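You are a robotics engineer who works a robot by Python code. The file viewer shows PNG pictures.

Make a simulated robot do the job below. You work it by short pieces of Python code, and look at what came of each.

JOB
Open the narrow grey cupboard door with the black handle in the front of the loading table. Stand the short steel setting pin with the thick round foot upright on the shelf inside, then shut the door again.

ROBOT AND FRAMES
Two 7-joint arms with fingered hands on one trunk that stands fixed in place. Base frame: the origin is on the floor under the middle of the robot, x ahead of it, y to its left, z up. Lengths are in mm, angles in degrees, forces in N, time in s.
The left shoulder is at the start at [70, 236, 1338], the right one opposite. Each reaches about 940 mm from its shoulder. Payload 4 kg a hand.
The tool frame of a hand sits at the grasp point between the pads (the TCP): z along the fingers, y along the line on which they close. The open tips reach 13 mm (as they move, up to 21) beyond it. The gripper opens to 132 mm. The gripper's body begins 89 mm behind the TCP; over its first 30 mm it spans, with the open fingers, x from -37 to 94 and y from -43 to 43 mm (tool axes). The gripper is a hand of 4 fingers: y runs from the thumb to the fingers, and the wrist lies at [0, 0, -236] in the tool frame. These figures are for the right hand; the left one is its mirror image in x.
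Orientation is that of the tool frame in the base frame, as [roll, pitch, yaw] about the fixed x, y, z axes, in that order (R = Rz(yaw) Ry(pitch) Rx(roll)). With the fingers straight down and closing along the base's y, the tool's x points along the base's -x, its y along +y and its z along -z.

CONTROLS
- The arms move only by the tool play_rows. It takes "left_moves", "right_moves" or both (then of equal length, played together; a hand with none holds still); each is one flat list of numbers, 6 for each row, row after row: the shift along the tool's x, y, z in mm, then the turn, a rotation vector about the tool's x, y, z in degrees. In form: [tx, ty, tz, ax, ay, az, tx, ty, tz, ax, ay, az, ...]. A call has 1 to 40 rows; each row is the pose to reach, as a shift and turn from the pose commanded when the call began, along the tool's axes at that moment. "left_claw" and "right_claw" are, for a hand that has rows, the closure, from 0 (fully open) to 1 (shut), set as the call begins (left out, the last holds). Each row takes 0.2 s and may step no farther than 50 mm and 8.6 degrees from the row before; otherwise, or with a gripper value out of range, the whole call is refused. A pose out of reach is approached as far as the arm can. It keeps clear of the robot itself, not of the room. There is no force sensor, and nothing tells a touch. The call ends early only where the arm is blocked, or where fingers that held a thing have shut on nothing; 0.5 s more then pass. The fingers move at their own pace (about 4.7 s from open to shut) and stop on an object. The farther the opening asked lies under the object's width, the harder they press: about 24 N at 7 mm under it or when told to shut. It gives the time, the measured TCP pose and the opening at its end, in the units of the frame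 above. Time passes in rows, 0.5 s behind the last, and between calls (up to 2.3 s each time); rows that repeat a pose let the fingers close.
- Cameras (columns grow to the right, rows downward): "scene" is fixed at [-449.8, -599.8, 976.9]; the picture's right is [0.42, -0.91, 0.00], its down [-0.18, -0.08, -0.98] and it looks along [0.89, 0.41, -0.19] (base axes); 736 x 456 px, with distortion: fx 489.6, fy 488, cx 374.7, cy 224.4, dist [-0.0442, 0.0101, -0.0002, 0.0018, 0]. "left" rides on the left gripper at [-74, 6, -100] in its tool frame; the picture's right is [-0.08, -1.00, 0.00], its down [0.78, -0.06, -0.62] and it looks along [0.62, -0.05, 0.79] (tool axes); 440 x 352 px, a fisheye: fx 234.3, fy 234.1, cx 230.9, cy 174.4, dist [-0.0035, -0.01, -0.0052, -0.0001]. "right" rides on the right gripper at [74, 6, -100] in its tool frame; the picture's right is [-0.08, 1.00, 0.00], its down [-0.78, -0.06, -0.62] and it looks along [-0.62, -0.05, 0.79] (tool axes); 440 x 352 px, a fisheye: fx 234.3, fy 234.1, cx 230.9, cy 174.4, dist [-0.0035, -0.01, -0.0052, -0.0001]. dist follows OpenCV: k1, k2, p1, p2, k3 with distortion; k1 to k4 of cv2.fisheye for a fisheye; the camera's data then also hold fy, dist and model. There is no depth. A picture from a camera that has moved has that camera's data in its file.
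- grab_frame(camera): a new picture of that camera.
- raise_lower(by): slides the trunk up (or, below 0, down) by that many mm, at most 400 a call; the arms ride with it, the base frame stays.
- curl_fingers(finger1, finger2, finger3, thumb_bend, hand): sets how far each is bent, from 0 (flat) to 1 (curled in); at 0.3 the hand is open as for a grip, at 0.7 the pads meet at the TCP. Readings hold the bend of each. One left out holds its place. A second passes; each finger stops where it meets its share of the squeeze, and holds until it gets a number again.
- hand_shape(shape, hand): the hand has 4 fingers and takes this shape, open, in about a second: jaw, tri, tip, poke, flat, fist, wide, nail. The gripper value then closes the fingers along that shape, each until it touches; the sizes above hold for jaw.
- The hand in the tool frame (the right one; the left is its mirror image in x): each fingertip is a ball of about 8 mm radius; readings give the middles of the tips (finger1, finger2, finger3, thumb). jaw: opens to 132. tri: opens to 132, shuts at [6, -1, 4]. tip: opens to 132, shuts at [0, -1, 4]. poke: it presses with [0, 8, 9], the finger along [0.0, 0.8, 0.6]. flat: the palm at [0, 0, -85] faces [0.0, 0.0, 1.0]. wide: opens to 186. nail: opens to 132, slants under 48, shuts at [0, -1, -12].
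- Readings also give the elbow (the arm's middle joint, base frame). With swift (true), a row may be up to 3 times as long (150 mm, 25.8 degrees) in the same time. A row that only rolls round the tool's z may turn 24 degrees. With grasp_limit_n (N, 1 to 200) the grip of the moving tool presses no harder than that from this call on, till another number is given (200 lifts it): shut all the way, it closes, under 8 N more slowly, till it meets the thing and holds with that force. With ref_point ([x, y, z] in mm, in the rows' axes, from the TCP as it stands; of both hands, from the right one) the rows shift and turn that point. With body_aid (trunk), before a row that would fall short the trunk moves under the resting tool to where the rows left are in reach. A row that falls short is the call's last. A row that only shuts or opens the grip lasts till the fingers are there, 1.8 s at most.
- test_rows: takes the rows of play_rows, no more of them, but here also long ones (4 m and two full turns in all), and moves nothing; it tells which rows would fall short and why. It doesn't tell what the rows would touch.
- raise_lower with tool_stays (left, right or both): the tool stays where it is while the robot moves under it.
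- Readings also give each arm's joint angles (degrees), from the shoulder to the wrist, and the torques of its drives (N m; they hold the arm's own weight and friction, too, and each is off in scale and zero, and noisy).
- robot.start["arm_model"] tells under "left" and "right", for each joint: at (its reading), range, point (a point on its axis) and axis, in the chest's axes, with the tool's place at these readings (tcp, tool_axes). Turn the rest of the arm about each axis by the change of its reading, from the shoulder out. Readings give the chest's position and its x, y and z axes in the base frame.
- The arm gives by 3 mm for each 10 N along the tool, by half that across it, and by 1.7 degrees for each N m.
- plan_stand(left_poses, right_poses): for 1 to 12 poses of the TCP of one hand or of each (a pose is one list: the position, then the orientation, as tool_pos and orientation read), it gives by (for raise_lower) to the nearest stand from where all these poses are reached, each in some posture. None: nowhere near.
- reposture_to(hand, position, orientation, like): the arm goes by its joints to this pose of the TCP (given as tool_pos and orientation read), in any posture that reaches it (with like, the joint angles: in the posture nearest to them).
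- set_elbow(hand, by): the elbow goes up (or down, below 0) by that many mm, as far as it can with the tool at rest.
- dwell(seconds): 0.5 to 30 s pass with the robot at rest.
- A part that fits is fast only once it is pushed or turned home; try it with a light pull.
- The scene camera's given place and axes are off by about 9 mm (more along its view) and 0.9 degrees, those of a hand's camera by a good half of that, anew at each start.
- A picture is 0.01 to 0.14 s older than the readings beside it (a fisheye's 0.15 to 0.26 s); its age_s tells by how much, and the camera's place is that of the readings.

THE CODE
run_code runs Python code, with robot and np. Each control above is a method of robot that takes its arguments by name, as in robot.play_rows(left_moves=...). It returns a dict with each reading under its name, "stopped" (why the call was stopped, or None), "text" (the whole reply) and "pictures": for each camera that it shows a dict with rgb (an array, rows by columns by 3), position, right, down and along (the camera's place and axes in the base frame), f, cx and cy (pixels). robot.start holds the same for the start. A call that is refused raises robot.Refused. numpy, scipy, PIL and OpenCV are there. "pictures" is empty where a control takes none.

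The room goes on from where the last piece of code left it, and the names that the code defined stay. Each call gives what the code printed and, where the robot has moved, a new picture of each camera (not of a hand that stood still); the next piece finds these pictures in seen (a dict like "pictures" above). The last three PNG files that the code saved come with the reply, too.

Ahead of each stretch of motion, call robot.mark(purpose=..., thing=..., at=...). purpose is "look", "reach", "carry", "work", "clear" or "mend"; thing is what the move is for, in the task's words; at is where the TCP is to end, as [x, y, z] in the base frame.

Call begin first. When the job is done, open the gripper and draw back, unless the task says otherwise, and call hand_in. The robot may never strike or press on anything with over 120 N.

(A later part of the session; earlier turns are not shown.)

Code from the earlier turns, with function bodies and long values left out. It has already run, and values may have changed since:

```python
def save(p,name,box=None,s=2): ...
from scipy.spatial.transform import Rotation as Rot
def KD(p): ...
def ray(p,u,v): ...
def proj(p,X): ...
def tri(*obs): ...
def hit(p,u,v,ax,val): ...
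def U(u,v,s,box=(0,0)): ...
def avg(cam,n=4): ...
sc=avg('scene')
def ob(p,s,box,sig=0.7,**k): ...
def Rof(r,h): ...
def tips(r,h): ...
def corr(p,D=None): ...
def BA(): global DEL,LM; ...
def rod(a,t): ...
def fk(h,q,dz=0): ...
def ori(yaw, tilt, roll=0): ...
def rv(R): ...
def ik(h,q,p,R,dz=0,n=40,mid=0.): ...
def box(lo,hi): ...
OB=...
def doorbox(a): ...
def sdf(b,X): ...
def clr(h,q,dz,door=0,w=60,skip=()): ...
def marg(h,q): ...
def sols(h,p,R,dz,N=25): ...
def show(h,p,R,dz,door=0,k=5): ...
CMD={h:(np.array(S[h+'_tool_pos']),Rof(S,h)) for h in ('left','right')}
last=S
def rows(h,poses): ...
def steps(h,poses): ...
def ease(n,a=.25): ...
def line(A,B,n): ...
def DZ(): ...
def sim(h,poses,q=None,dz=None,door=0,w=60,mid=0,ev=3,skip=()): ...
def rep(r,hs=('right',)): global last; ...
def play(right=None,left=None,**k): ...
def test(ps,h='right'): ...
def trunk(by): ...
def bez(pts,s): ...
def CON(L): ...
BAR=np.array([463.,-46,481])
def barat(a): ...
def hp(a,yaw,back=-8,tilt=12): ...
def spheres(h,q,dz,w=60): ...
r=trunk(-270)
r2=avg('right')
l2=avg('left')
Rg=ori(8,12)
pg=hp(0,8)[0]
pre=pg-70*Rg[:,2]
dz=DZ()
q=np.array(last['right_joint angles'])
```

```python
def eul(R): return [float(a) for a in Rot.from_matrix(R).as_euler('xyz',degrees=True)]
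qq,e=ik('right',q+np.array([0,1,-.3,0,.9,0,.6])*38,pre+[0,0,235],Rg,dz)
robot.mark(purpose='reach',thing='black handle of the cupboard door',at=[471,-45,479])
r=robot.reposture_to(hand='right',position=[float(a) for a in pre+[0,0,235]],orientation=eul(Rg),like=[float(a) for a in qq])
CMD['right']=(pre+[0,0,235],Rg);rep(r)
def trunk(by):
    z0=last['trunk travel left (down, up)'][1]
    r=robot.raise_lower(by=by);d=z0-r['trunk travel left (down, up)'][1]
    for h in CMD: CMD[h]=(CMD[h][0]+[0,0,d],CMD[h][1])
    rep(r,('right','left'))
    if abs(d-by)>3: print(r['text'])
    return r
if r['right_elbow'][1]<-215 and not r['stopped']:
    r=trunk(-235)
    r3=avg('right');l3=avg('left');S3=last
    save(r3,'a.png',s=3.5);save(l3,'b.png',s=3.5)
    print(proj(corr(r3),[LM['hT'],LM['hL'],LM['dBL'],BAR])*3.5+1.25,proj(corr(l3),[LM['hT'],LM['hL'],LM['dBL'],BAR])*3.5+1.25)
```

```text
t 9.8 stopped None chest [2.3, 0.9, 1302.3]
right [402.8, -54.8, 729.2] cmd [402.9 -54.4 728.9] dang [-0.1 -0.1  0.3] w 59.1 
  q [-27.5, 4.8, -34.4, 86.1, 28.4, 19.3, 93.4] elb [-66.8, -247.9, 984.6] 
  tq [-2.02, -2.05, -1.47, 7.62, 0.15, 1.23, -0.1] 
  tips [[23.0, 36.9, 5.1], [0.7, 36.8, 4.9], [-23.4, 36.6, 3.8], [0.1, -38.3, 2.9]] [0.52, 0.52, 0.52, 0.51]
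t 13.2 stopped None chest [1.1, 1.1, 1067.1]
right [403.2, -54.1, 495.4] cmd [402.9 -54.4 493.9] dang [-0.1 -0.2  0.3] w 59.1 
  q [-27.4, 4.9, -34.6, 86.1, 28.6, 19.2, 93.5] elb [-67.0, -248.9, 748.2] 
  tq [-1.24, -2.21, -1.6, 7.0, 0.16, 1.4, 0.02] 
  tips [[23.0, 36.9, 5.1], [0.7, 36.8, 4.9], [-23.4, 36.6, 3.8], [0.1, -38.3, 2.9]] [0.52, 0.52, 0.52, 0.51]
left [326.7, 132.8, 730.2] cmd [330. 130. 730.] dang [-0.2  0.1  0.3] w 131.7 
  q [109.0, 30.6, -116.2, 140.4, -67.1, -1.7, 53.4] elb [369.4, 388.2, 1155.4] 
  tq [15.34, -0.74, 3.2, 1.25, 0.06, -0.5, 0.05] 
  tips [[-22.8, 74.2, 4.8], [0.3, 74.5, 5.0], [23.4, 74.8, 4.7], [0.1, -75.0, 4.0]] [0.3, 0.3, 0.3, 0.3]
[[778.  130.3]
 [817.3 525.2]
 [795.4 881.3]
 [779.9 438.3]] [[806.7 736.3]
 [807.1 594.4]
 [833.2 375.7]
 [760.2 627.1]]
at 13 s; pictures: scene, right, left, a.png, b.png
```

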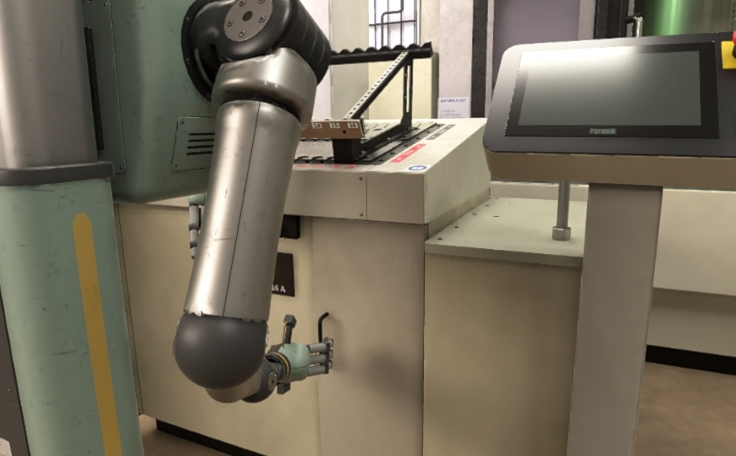

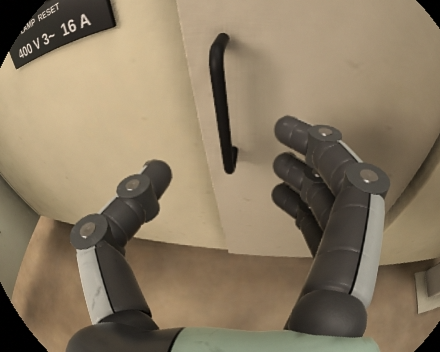

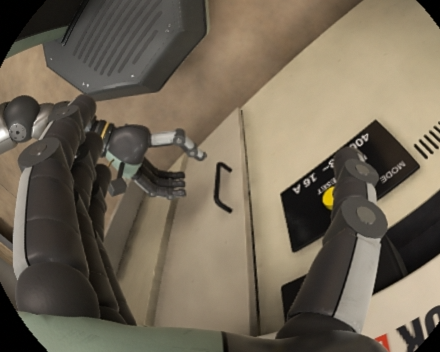

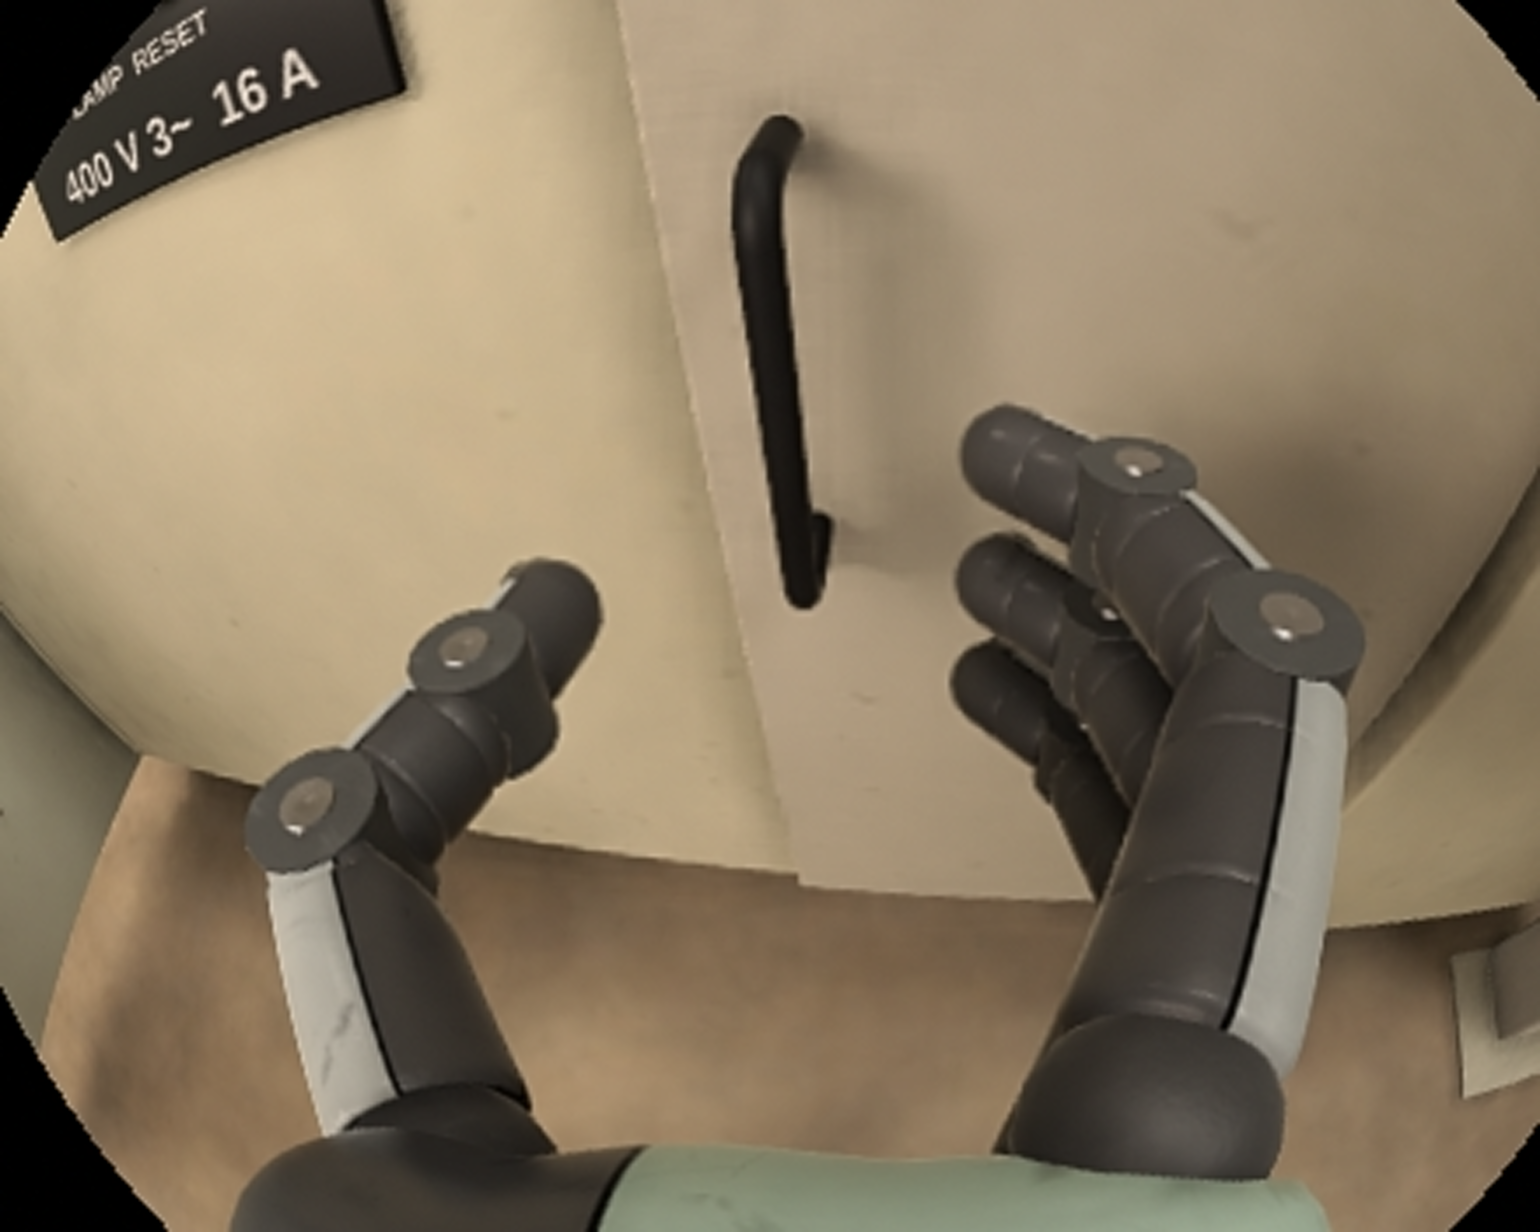

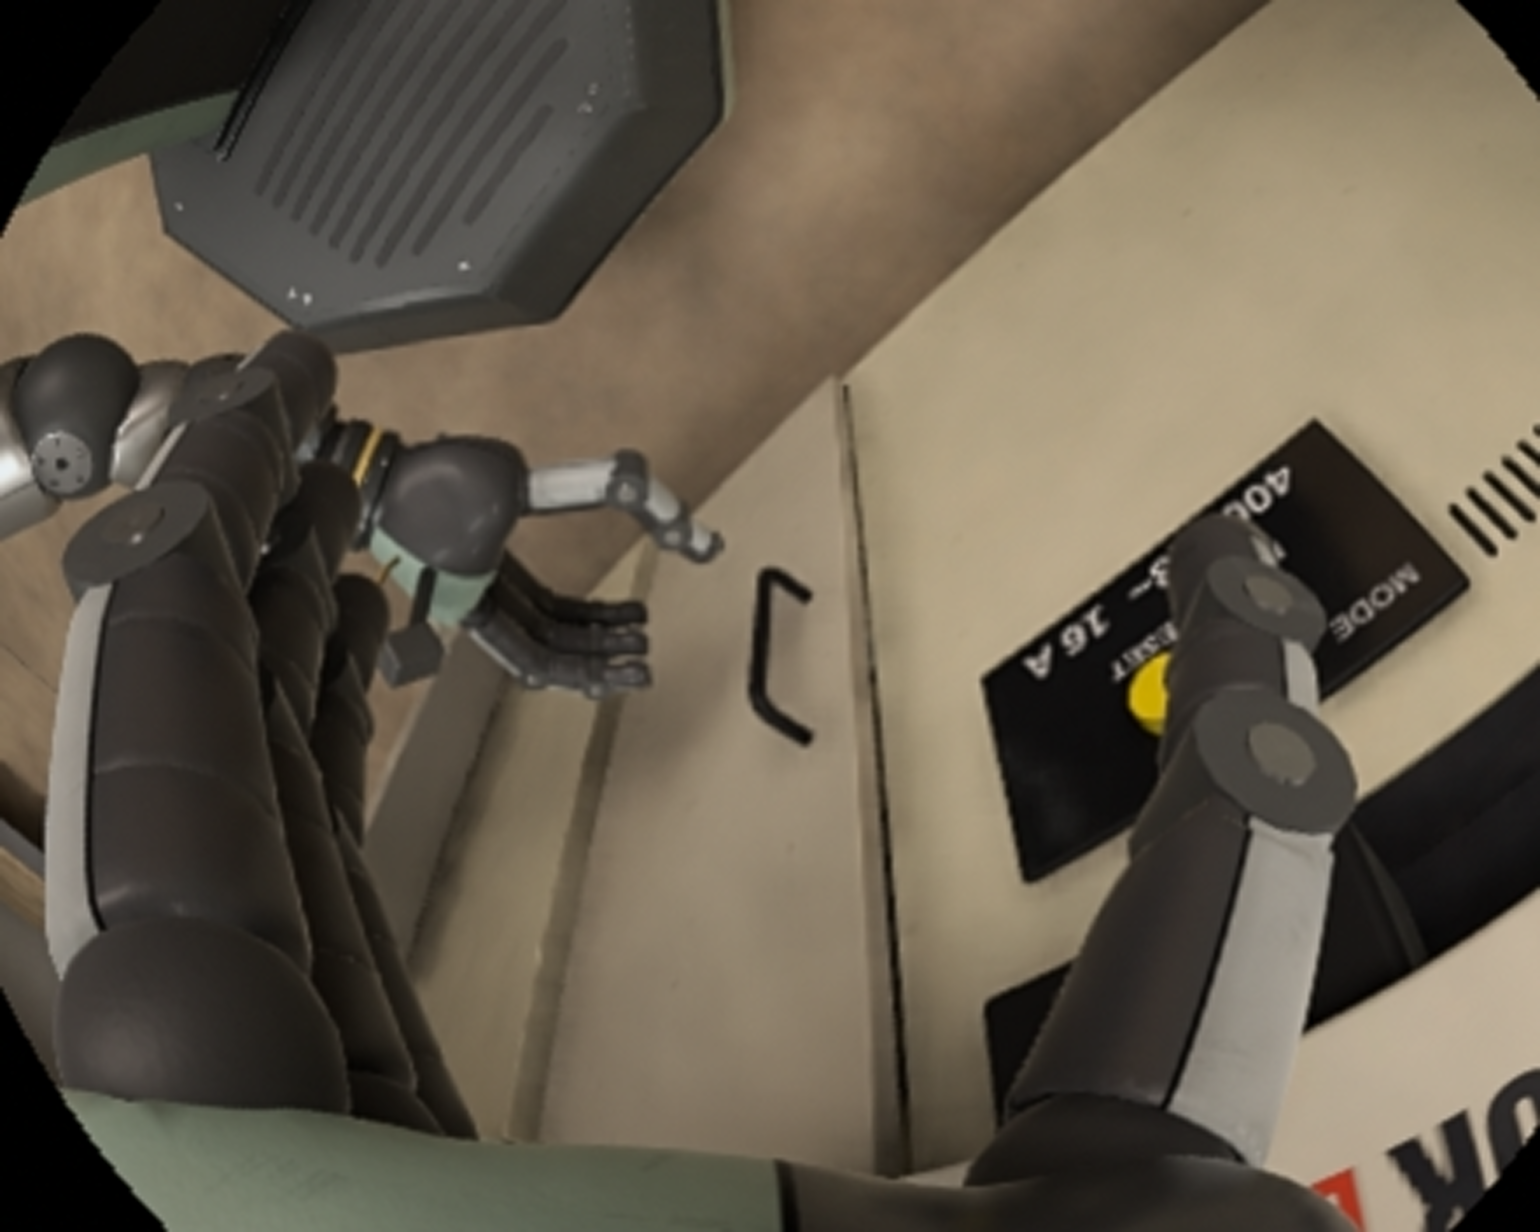

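```python
ob(r3,3.5,(0,0),pLR=(405,92),pLL=(57,242),hT=(780,133),hL=(819,523),dBL=(798,883))
ob(l3,3.5,(0,0),pLR=(982,680),pLL=(1315,420),pUL=(1470,584),pUR=(1027,883),hT=(808,739),hL=(808,596),dBL=(834,375))
ob(r2,3.5,(0,0),pLR=(601,427),pLL=(322,425),pUR=(536,258),pUL=(232,297),b1=(1130,25),seam=(1173,68),s1=(1512,238),hT=(797,492),dBL=(799,749))
BA();print({k:LM[k] for k in ('hT','hL','dBL','s1','foot','pLR','bandR')})
R3,L3=corr(r3),corr(l3)
print(hit(L3,*U(761,640,3.5),1,-46),hit(R3,*U(780,430,3.5),0,463))
print('door right edge',[hit(L3,*U(u,v,3.5),0,498) for u,v in [(620,720),(578,900),(540,1130)]])
robot.mark(purpose='reach',thing='black handle of the cupboard door',at=[471,-45,479])
G=hp(0,8)
r=play(line(CMD['right'],G,6),right_claw=0.72)
if not r['stopped']:
    r=play([G],right_claw=1.0)
r4=avg('right');l4=avg('left')
save(r4,'a.png',s=3);save(l4,'b.png',(130,90,310,260),6)
```

```text
right {'rt0': (1.1, -1.9), 'rt1': (0.6, -1.6), 'rt2': (1.5, -1.1), 'rt3': (-1.6, -1.0)}
scene {'lt0': (1.3, 0.2)}
left {'topc': (-1.2, 0.3), 'lt3': (2.9, 1.9), 'lt0': (-2.7, 1.3), 'lt1': (-2.5, 2.0), 'lt2': (-2.8, 2.7)}
right {'rt0_1': (2.5, 0.3), 'rt1_1': (2.4, -0.4), 'rt2_1': (2.0, 1.6), 'rt3_1': (-0.3, 1.5)}
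left {'rt3_1': (-2.6, 1.2)}
right {}
left {}
right {}
{'scene': [-0.29, 4.03, 13.73, -0.27, 0.25, 0.66], 'right': [6.15, -1.55, -4.91, 0.19, 0.16, -0.28], 'left': [5.45, 3.79, 8.86, -0.42, 0.43, -0.17]}
{'hT': array([498.7, -46. , 540.3]), 'hL': array([498.8, -46.1, 420.3]), 'dBL': array([500. , -12.4, 114.1]), 's1': array([ 509.9, -313. ,  740.5]), 'foot': array([ 601.6, -541.5,  752.3]), 'pLR': array([514. ,  53.4, 563.1]), 'bandR': array([ 480.9, -286.8,  777.5])}
[464.4 -46.  490.1] [463.  -46.  483.6]
door right edge [array([ 498. , -274.3,  368.6]), array([ 498. , -281. ,  539.5]), array([ 498. , -277.9,  709.5])]
t 14.8 stopped None chest [1.4, 1.1, 1067.0]
right [471.0, -43.8, 478.6] cmd [470.7 -44.9 479.3] dang [-0.1 -0.2  0.3] w 36.1 
  q [-18.0, 0.8, -32.1, 77.1, 25.6, 17.6, 94.3] elb [-11.8, -224.3, 729.5] 
  tq [1.08, -2.56, -1.51, 7.84, 0.28, 1.23, -0.04] 
  tips [[23.1, 26.2, 5.2], [-0.1, 26.2, 5.5], [-22.7, 26.1, 5.7], [-0.4, -25.9, 3.1]] [0.59, 0.59, 0.59, 0.59]
t 16.7 stopped None chest [1.6, 1.1, 1067.0]
right [471.5, -43.9, 478.4] cmd [470.7 -44.9 479.3] dang [-0.1 -0.1  0.3] w 0.0 
  q [-17.9, 0.8, -32.1, 77.0, 25.6, 17.6, 94.3] elb [-12.1, -226.4, 731.4] 
  tq [0.77, -3.11, -1.72, 6.93, 0.32, 1.47, 0.04] 
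  tips [[22.5, 0.8, 5.0], [0.3, 5.4, 4.8], [-23.1, 8.6, 5.2], [0.1, -8.5, 2.9]] [0.73, 0.71, 0.7, 0.71]
at 17 s; pictures: scene, right, a.png, b.png
```

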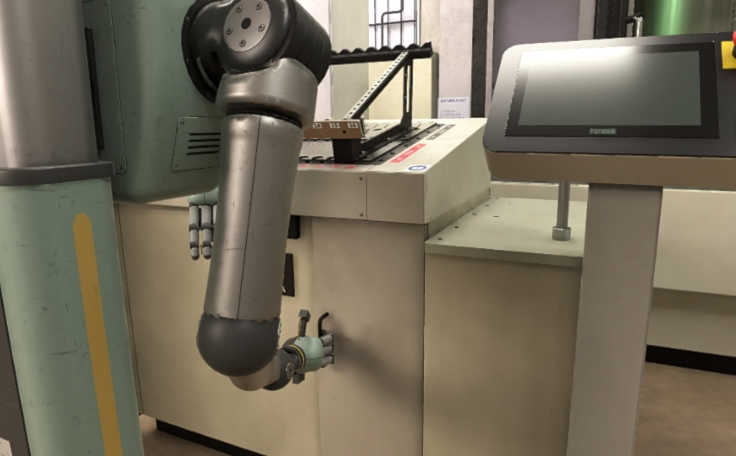

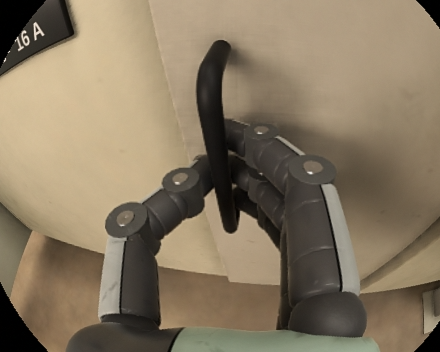

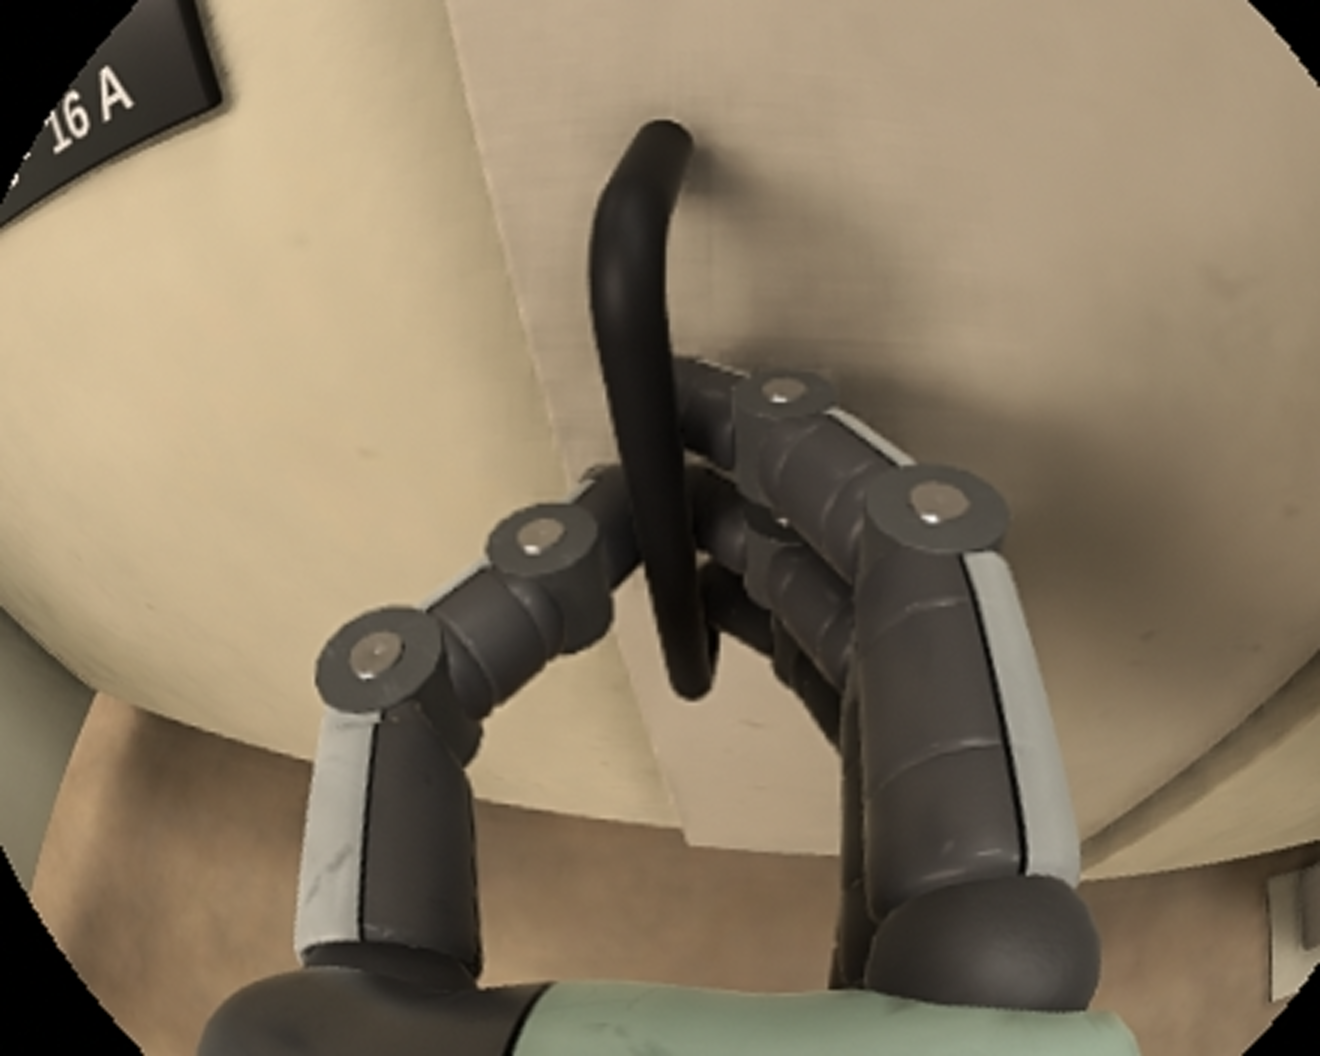

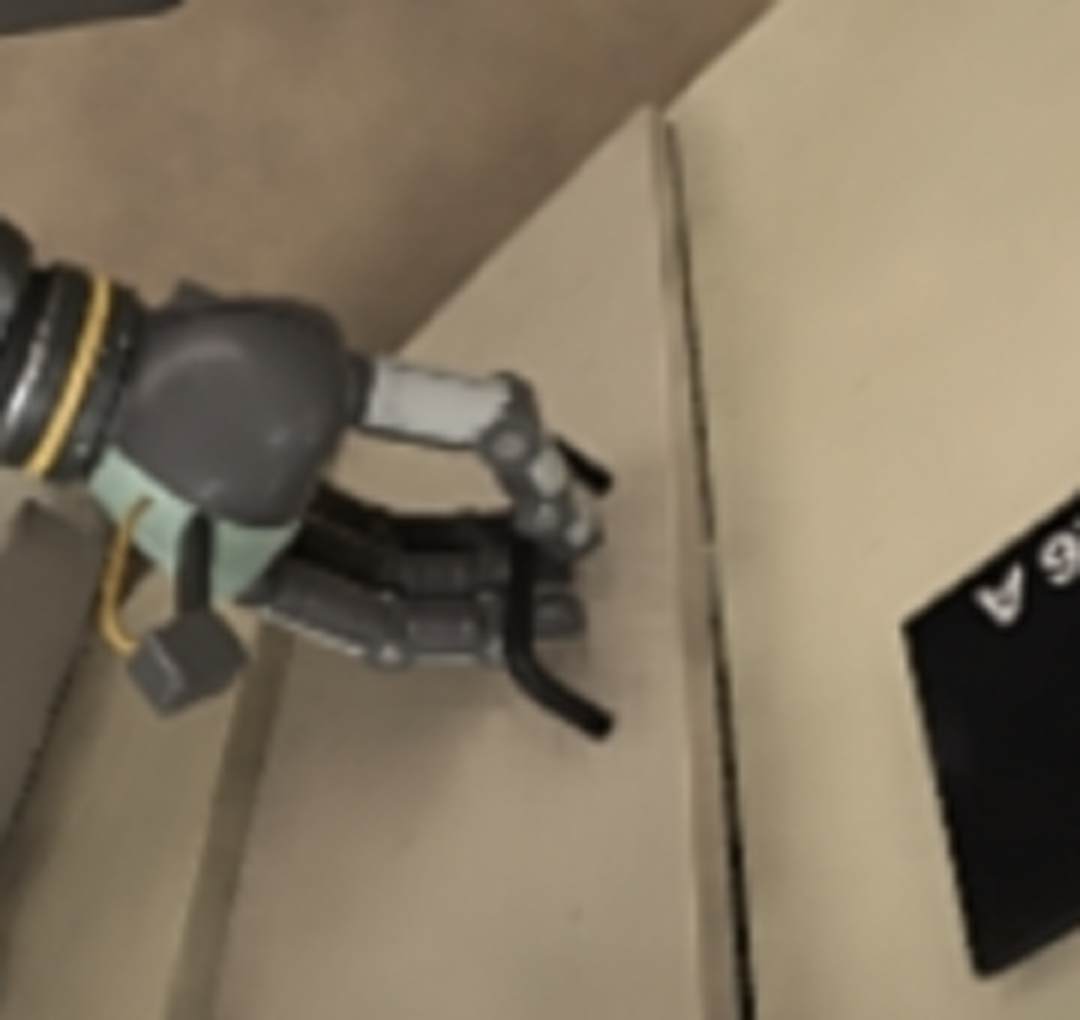

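```python
HG=np.array([504.,-282,0])
an=48*ease(16,.35)
P=[hp(a,8+a*.75) for a in an]
if test(P):
    robot.mark(purpose='work',thing='cupboard door',at=[float(a) for a in hp(88,74)[0]])
    r=play(P)
    r5=avg('right');l5=avg('left');sc5=avg('scene');S5=last
    save(r5,'a.png',s=3);save(l5,'b.png',(40,40,320,340),4.5);save(sc5,'c.png',(260,180,480,456),4)
```

```text
(np.float64(19.2), np.float64(3.5)) every row is in reach
right fingertips at the last pose, as now bent (base frame): [[314.0, -144.0, 501.0], [314.0, -149.0, 478.0], [313.0, -156.0, 456.0], [303.0, -141.0, 479.0]]
t 20.4 stopped None chest [0.7, 0.8, 1067.5]
right [304.5, -148.0, 479.4] cmd [ 306.8 -149.1  479.3] dang [-0.2  0.1  0.3] w 0.0 
  q [-29.1, 39.4, -35.3, 88.9, 4.8, 34.9, 103.9] elb [-43.1, -441.8, 810.4] 
  tq [-1.39, 7.1, 3.91, 4.98, 1.44, 0.55, 0.07] 
  tips [[22.9, -8.8, -0.6], [0.2, 8.8, 7.1], [-22.6, -2.1, 1.7], [0.0, -1.9, -0.3]] [0.78, 0.69, 0.74, 0.75]
at 20 s; pictures: scene, right, a.png, b.png, c.png
```

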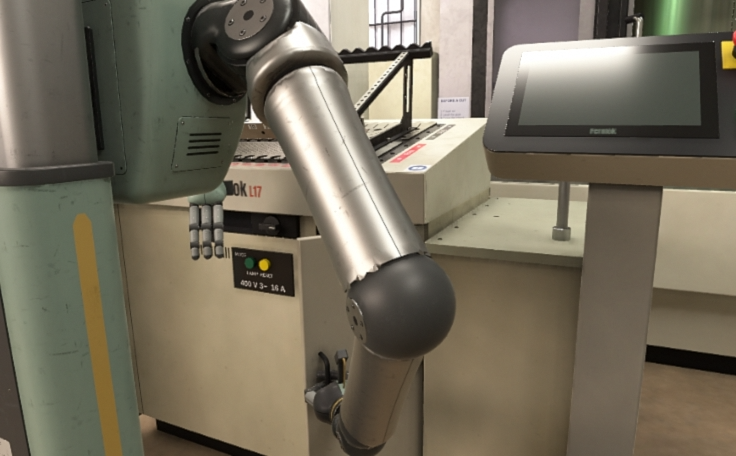

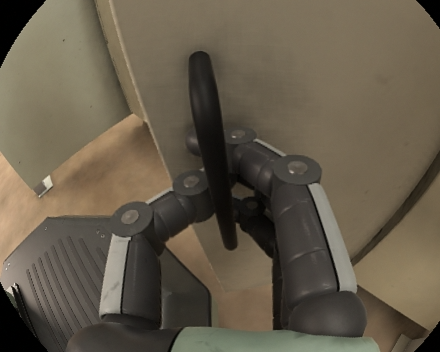

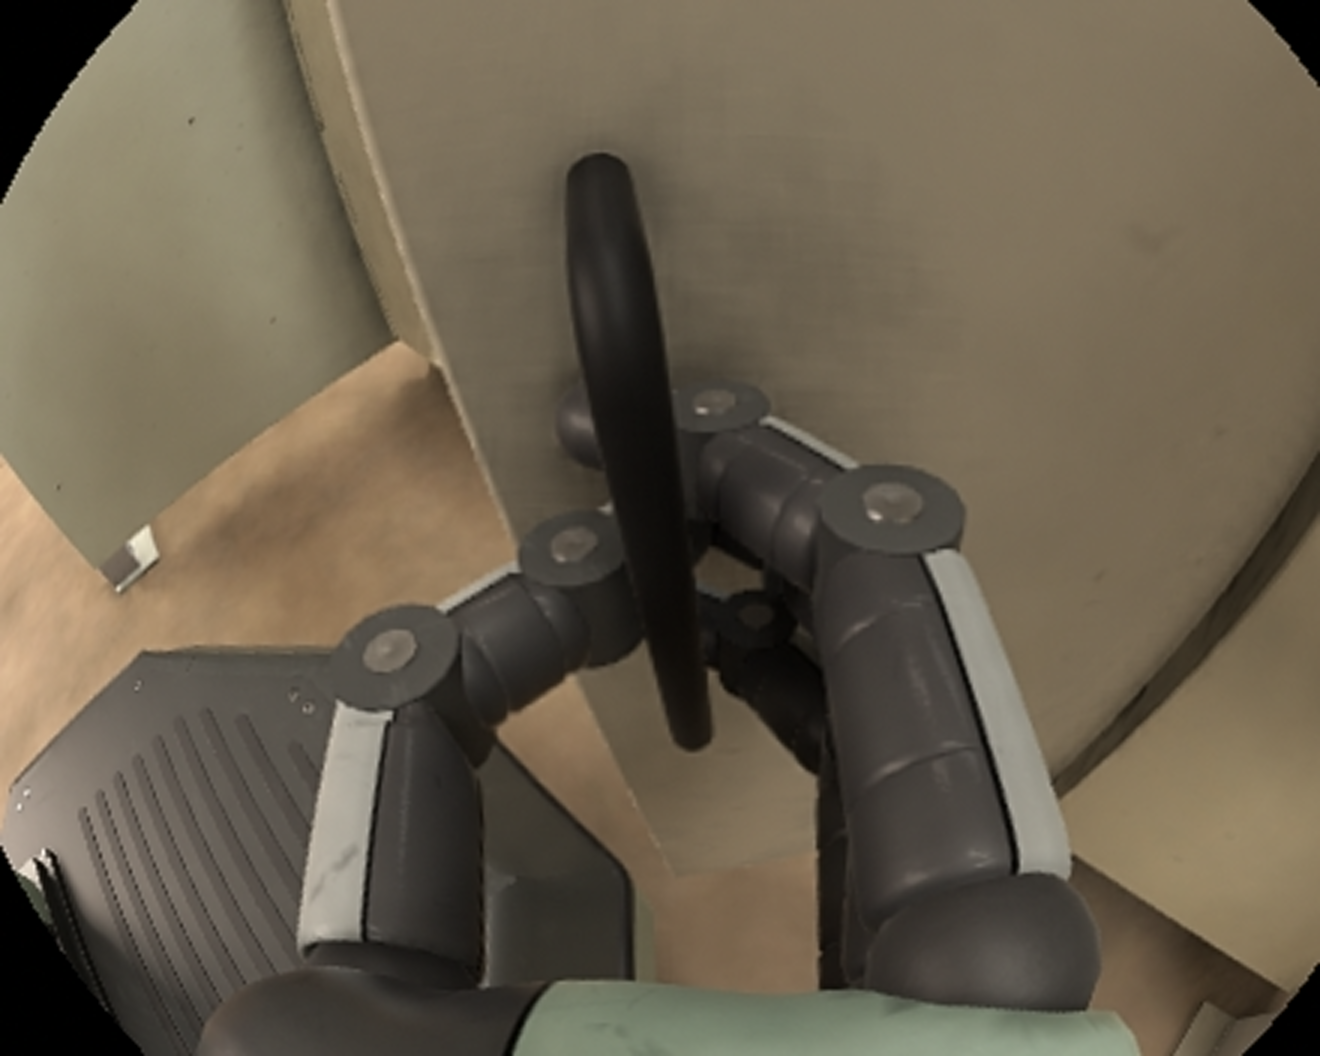

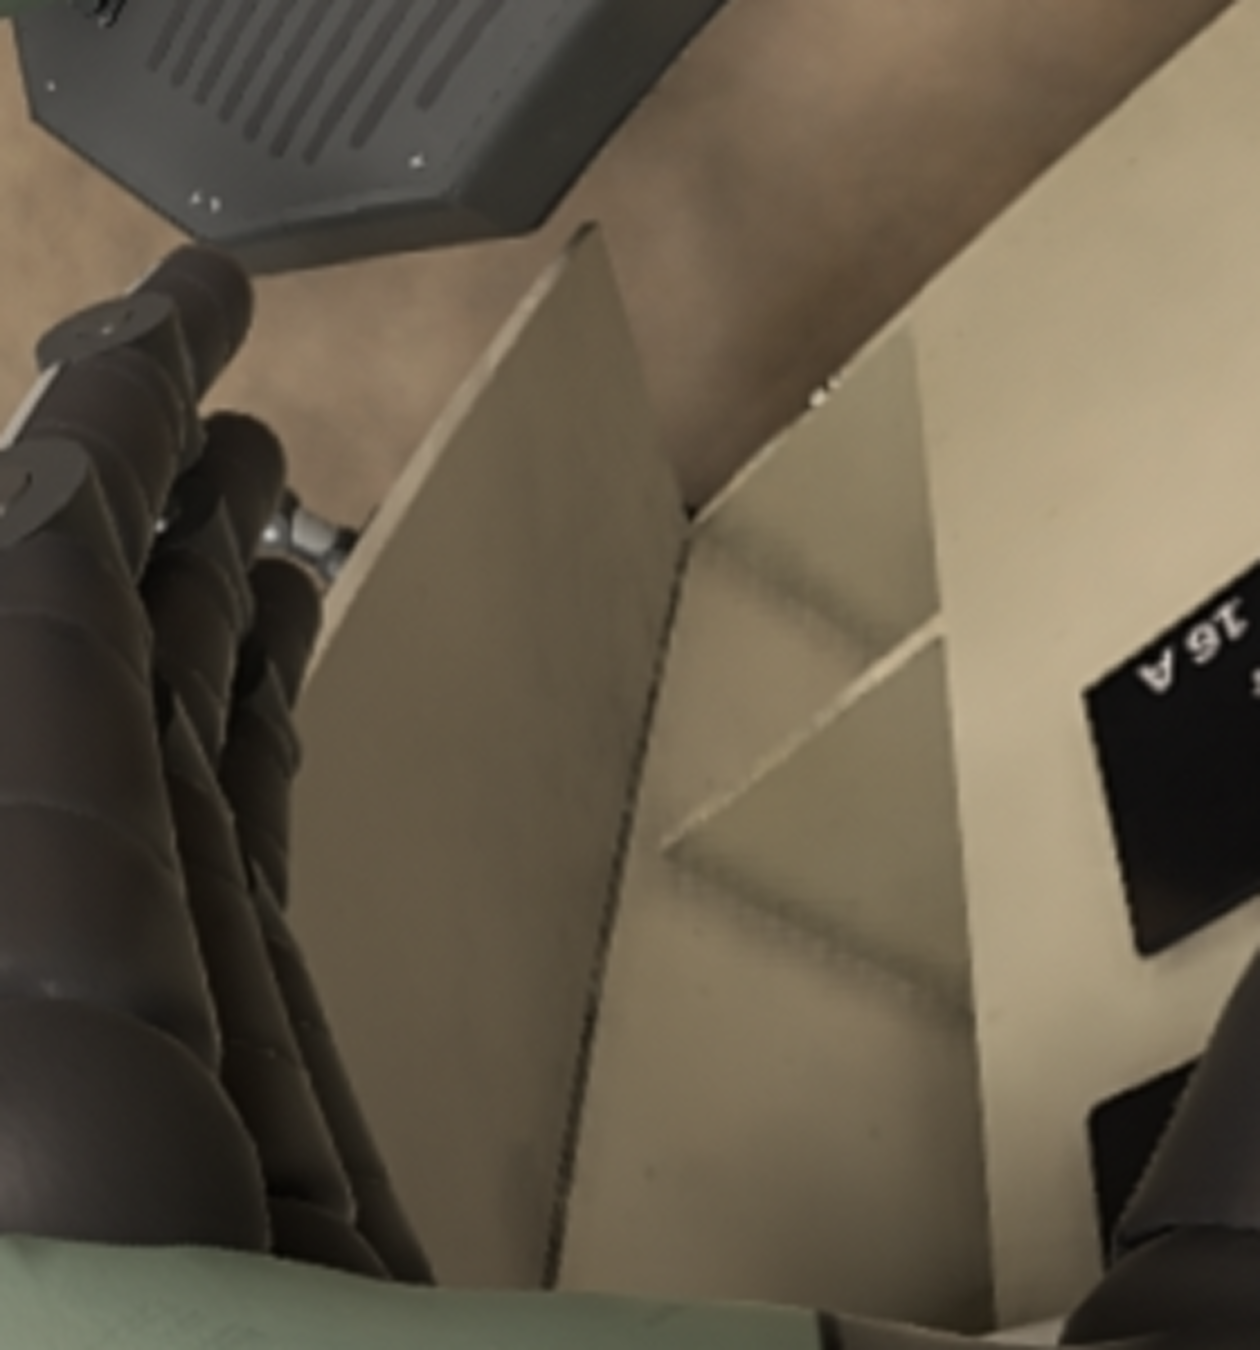

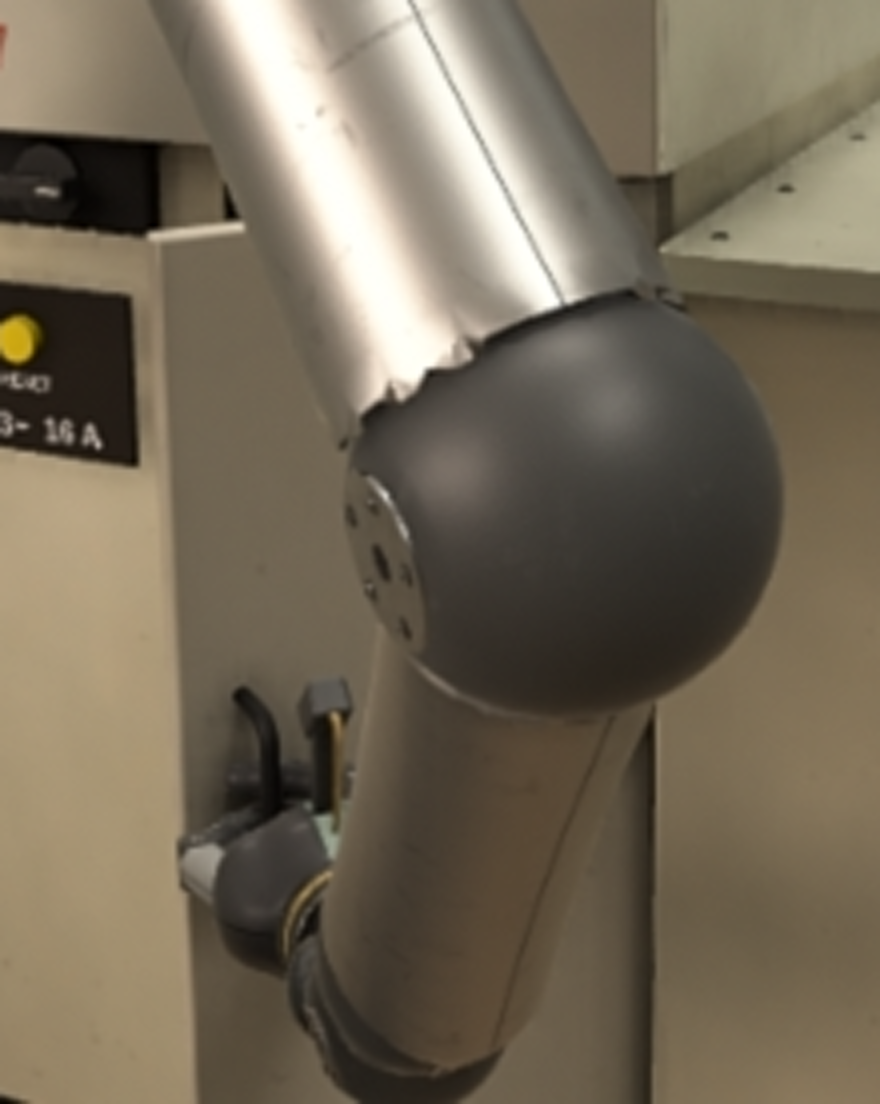

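```python
R5,L5,C=corr(r5),corr(l5),corr(sc)
hT5=tri((C,*U(242,693,4,(260,180))),(R5,*U(597,180,3)));print(hT5,hit(R5,*U(597,180,3),2,540.3))
dB5=tri((L5,*U(581,222,4.5,(40,40))),(R5,*U(678,877,3)));print(dB5,hit(R5,*U(678,877,3),2,114))
print('top corner',hit(C,*U(160,240,4,(260,180)),1,dB5[0][1]))
for H in ([499,-283],[514,-283],[506,-275],[504,-282],[499,-275]):
    o=[]
    for a,b in ((LM['hT'],hT5[0]),(LM['dBL'],dB5[0])):
        u,v=a[:2]-H,b[:2]-H;o+=[np.linalg.norm(u),np.linalg.norm(v),np.degrees(np.arctan2(v[1],v[0])-np.arctan2(u[1],u[0]))]
    print(H,np.array(o))
print('jamb',[hit(L5,*U(u,v,4.5,(40,40)),0,514) for u,v in [(912,325),(945,640),(990,1250)]])
print('right wall edge',[hit(L5,*U(u,v,4.5,(40,40)),0,514) for u,v in [(690,545),(628,850),(558,1280)]])
for x in (520,530,540): print('shelf',[hit(L5,*U(u,v,4.5,(40,40)),0,x) for u,v in [(943,634),(664,853)]])
print('base',tri((L5,*U(538,230,4.5,(40,40))),(R5,*U(630,872,3))))
```

```text
(array([ 316.5, -134.1,  538.4]), [1.0, 1.0]) [ 311.5 -140.1  540.3]
(array([ 291.3, -116.7,   99.1]), [1.2, 1.2]) [ 291.2 -119.9  114. ]
top corner [ 289.3 -116.7  770.2]
[499, -283] [237.  235.5  50.7 270.7 266.1  51.5]
[514, -283] [237.5 247.3  49.3 271.  278.   50.3]
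[506, -275] [229.2 236.1  51.5 262.7 266.8  52.3]
[504, -282] [236.1 238.8  50.5 269.7 269.4  51.3]
[499, -275] [229.  230.6  52.3 262.7 261.2  52.9]
jamb [array([514. ,  -8. , 138.6]), array([514. ,  -7.8, 480.4]), array([514. ,  -9.3, 741.7])]
right wall edge [array([ 514. , -264.6,  139.4]), array([ 514. , -263.8,  449.4]), array([ 514. , -265.2,  709.3])]
shelf [array([520. , -13.7, 466.3]), array([ 520. , -230.9,  466.5])]
shelf [array([530. , -22.3, 450.8]), array([ 530. , -248.8,  451. ])]
shelf [array([540. , -30.8, 435.2]), array([ 540. , -266.7,  435.4])]
base (array([ 269.9, -109.7,  171.2]), [0.0, 0.0])
at 20 s; pictures: none, as the robot has not moved
```

```python
an=48+36*ease(12,.35)
P=[hp(a,8+a*.75) for a in an]
if test(P):
    robot.mark(purpose='work',thing='cupboard door',at=[float(a) for a in P[-1][0]])
    r=play(P)
    r6=avg('right')
    if not r['stopped']:
        robot.mark(purpose='clear',thing='black handle of the cupboard door',at=[float(a) for a in P[-1][0]])
        r=play([P[-1]],right_claw=0.6)
    r7=avg('right');l7=avg('left');sc7=avg('scene');S7=last
    save(np.hstack([r6['rgb'],r7['rgb']]),'a.png',s=2);save(l7,'b.png',(40,40,320,340),4.5);save(sc7,'c.png',(260,180,480,456),4)
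```

```text
(np.float64(19.1), np.float64(3.5)) every row is in reach
right fingertips at the last pose, as now bent (base frame): [[260.0, -284.0, 502.0], [278.0, -287.0, 478.0], [265.0, -293.0, 456.0], [266.0, -291.0, 480.0]]
t 23.3 stopped None chest [2.6, -2.1, 1066.8]
right [265.8, -293.1, 478.4] cmd [ 267.6 -290.7  479.3] dang [-0.1  0.4  0.1] w 0.0 
  q [-8.9, 57.6, -51.2, 68.4, -16.6, 65.6, 97.6] elb [57.9, -518.0, 859.7] 
  tq [3.06, 13.95, 5.87, 1.85, 0.9, 1.43, 0.07] 
  tips [[22.8, -9.4, -2.1], [-0.1, 9.9, 7.8], [-23.3, -1.5, 3.2], [0.0, 0.1, -0.1]] [0.78, 0.68, 0.74, 0.73]
t 25.8 stopped None chest [2.7, -2.0, 1066.7]
right [267.6, -291.3, 479.5] cmd [ 267.6 -290.7  479.3] dang [-0.2  0.1  0.1] w 52.5 
  q [-9.4, 57.7, -50.7, 69.0, -16.4, 64.9, 97.8] elb [55.9, -518.2, 857.2] 
  tq [1.76, 12.74, 4.54, 1.77, 0.54, 1.24, -0.03] 
  tips [[22.4, 34.2, 4.6], [0.0, 34.4, 4.9], [-23.4, 33.6, 4.9], [0.6, -36.2, 3.9]] [0.54, 0.54, 0.54, 0.54]
at 26 s; pictures: scene, right, a.png, b.png, c.png
```

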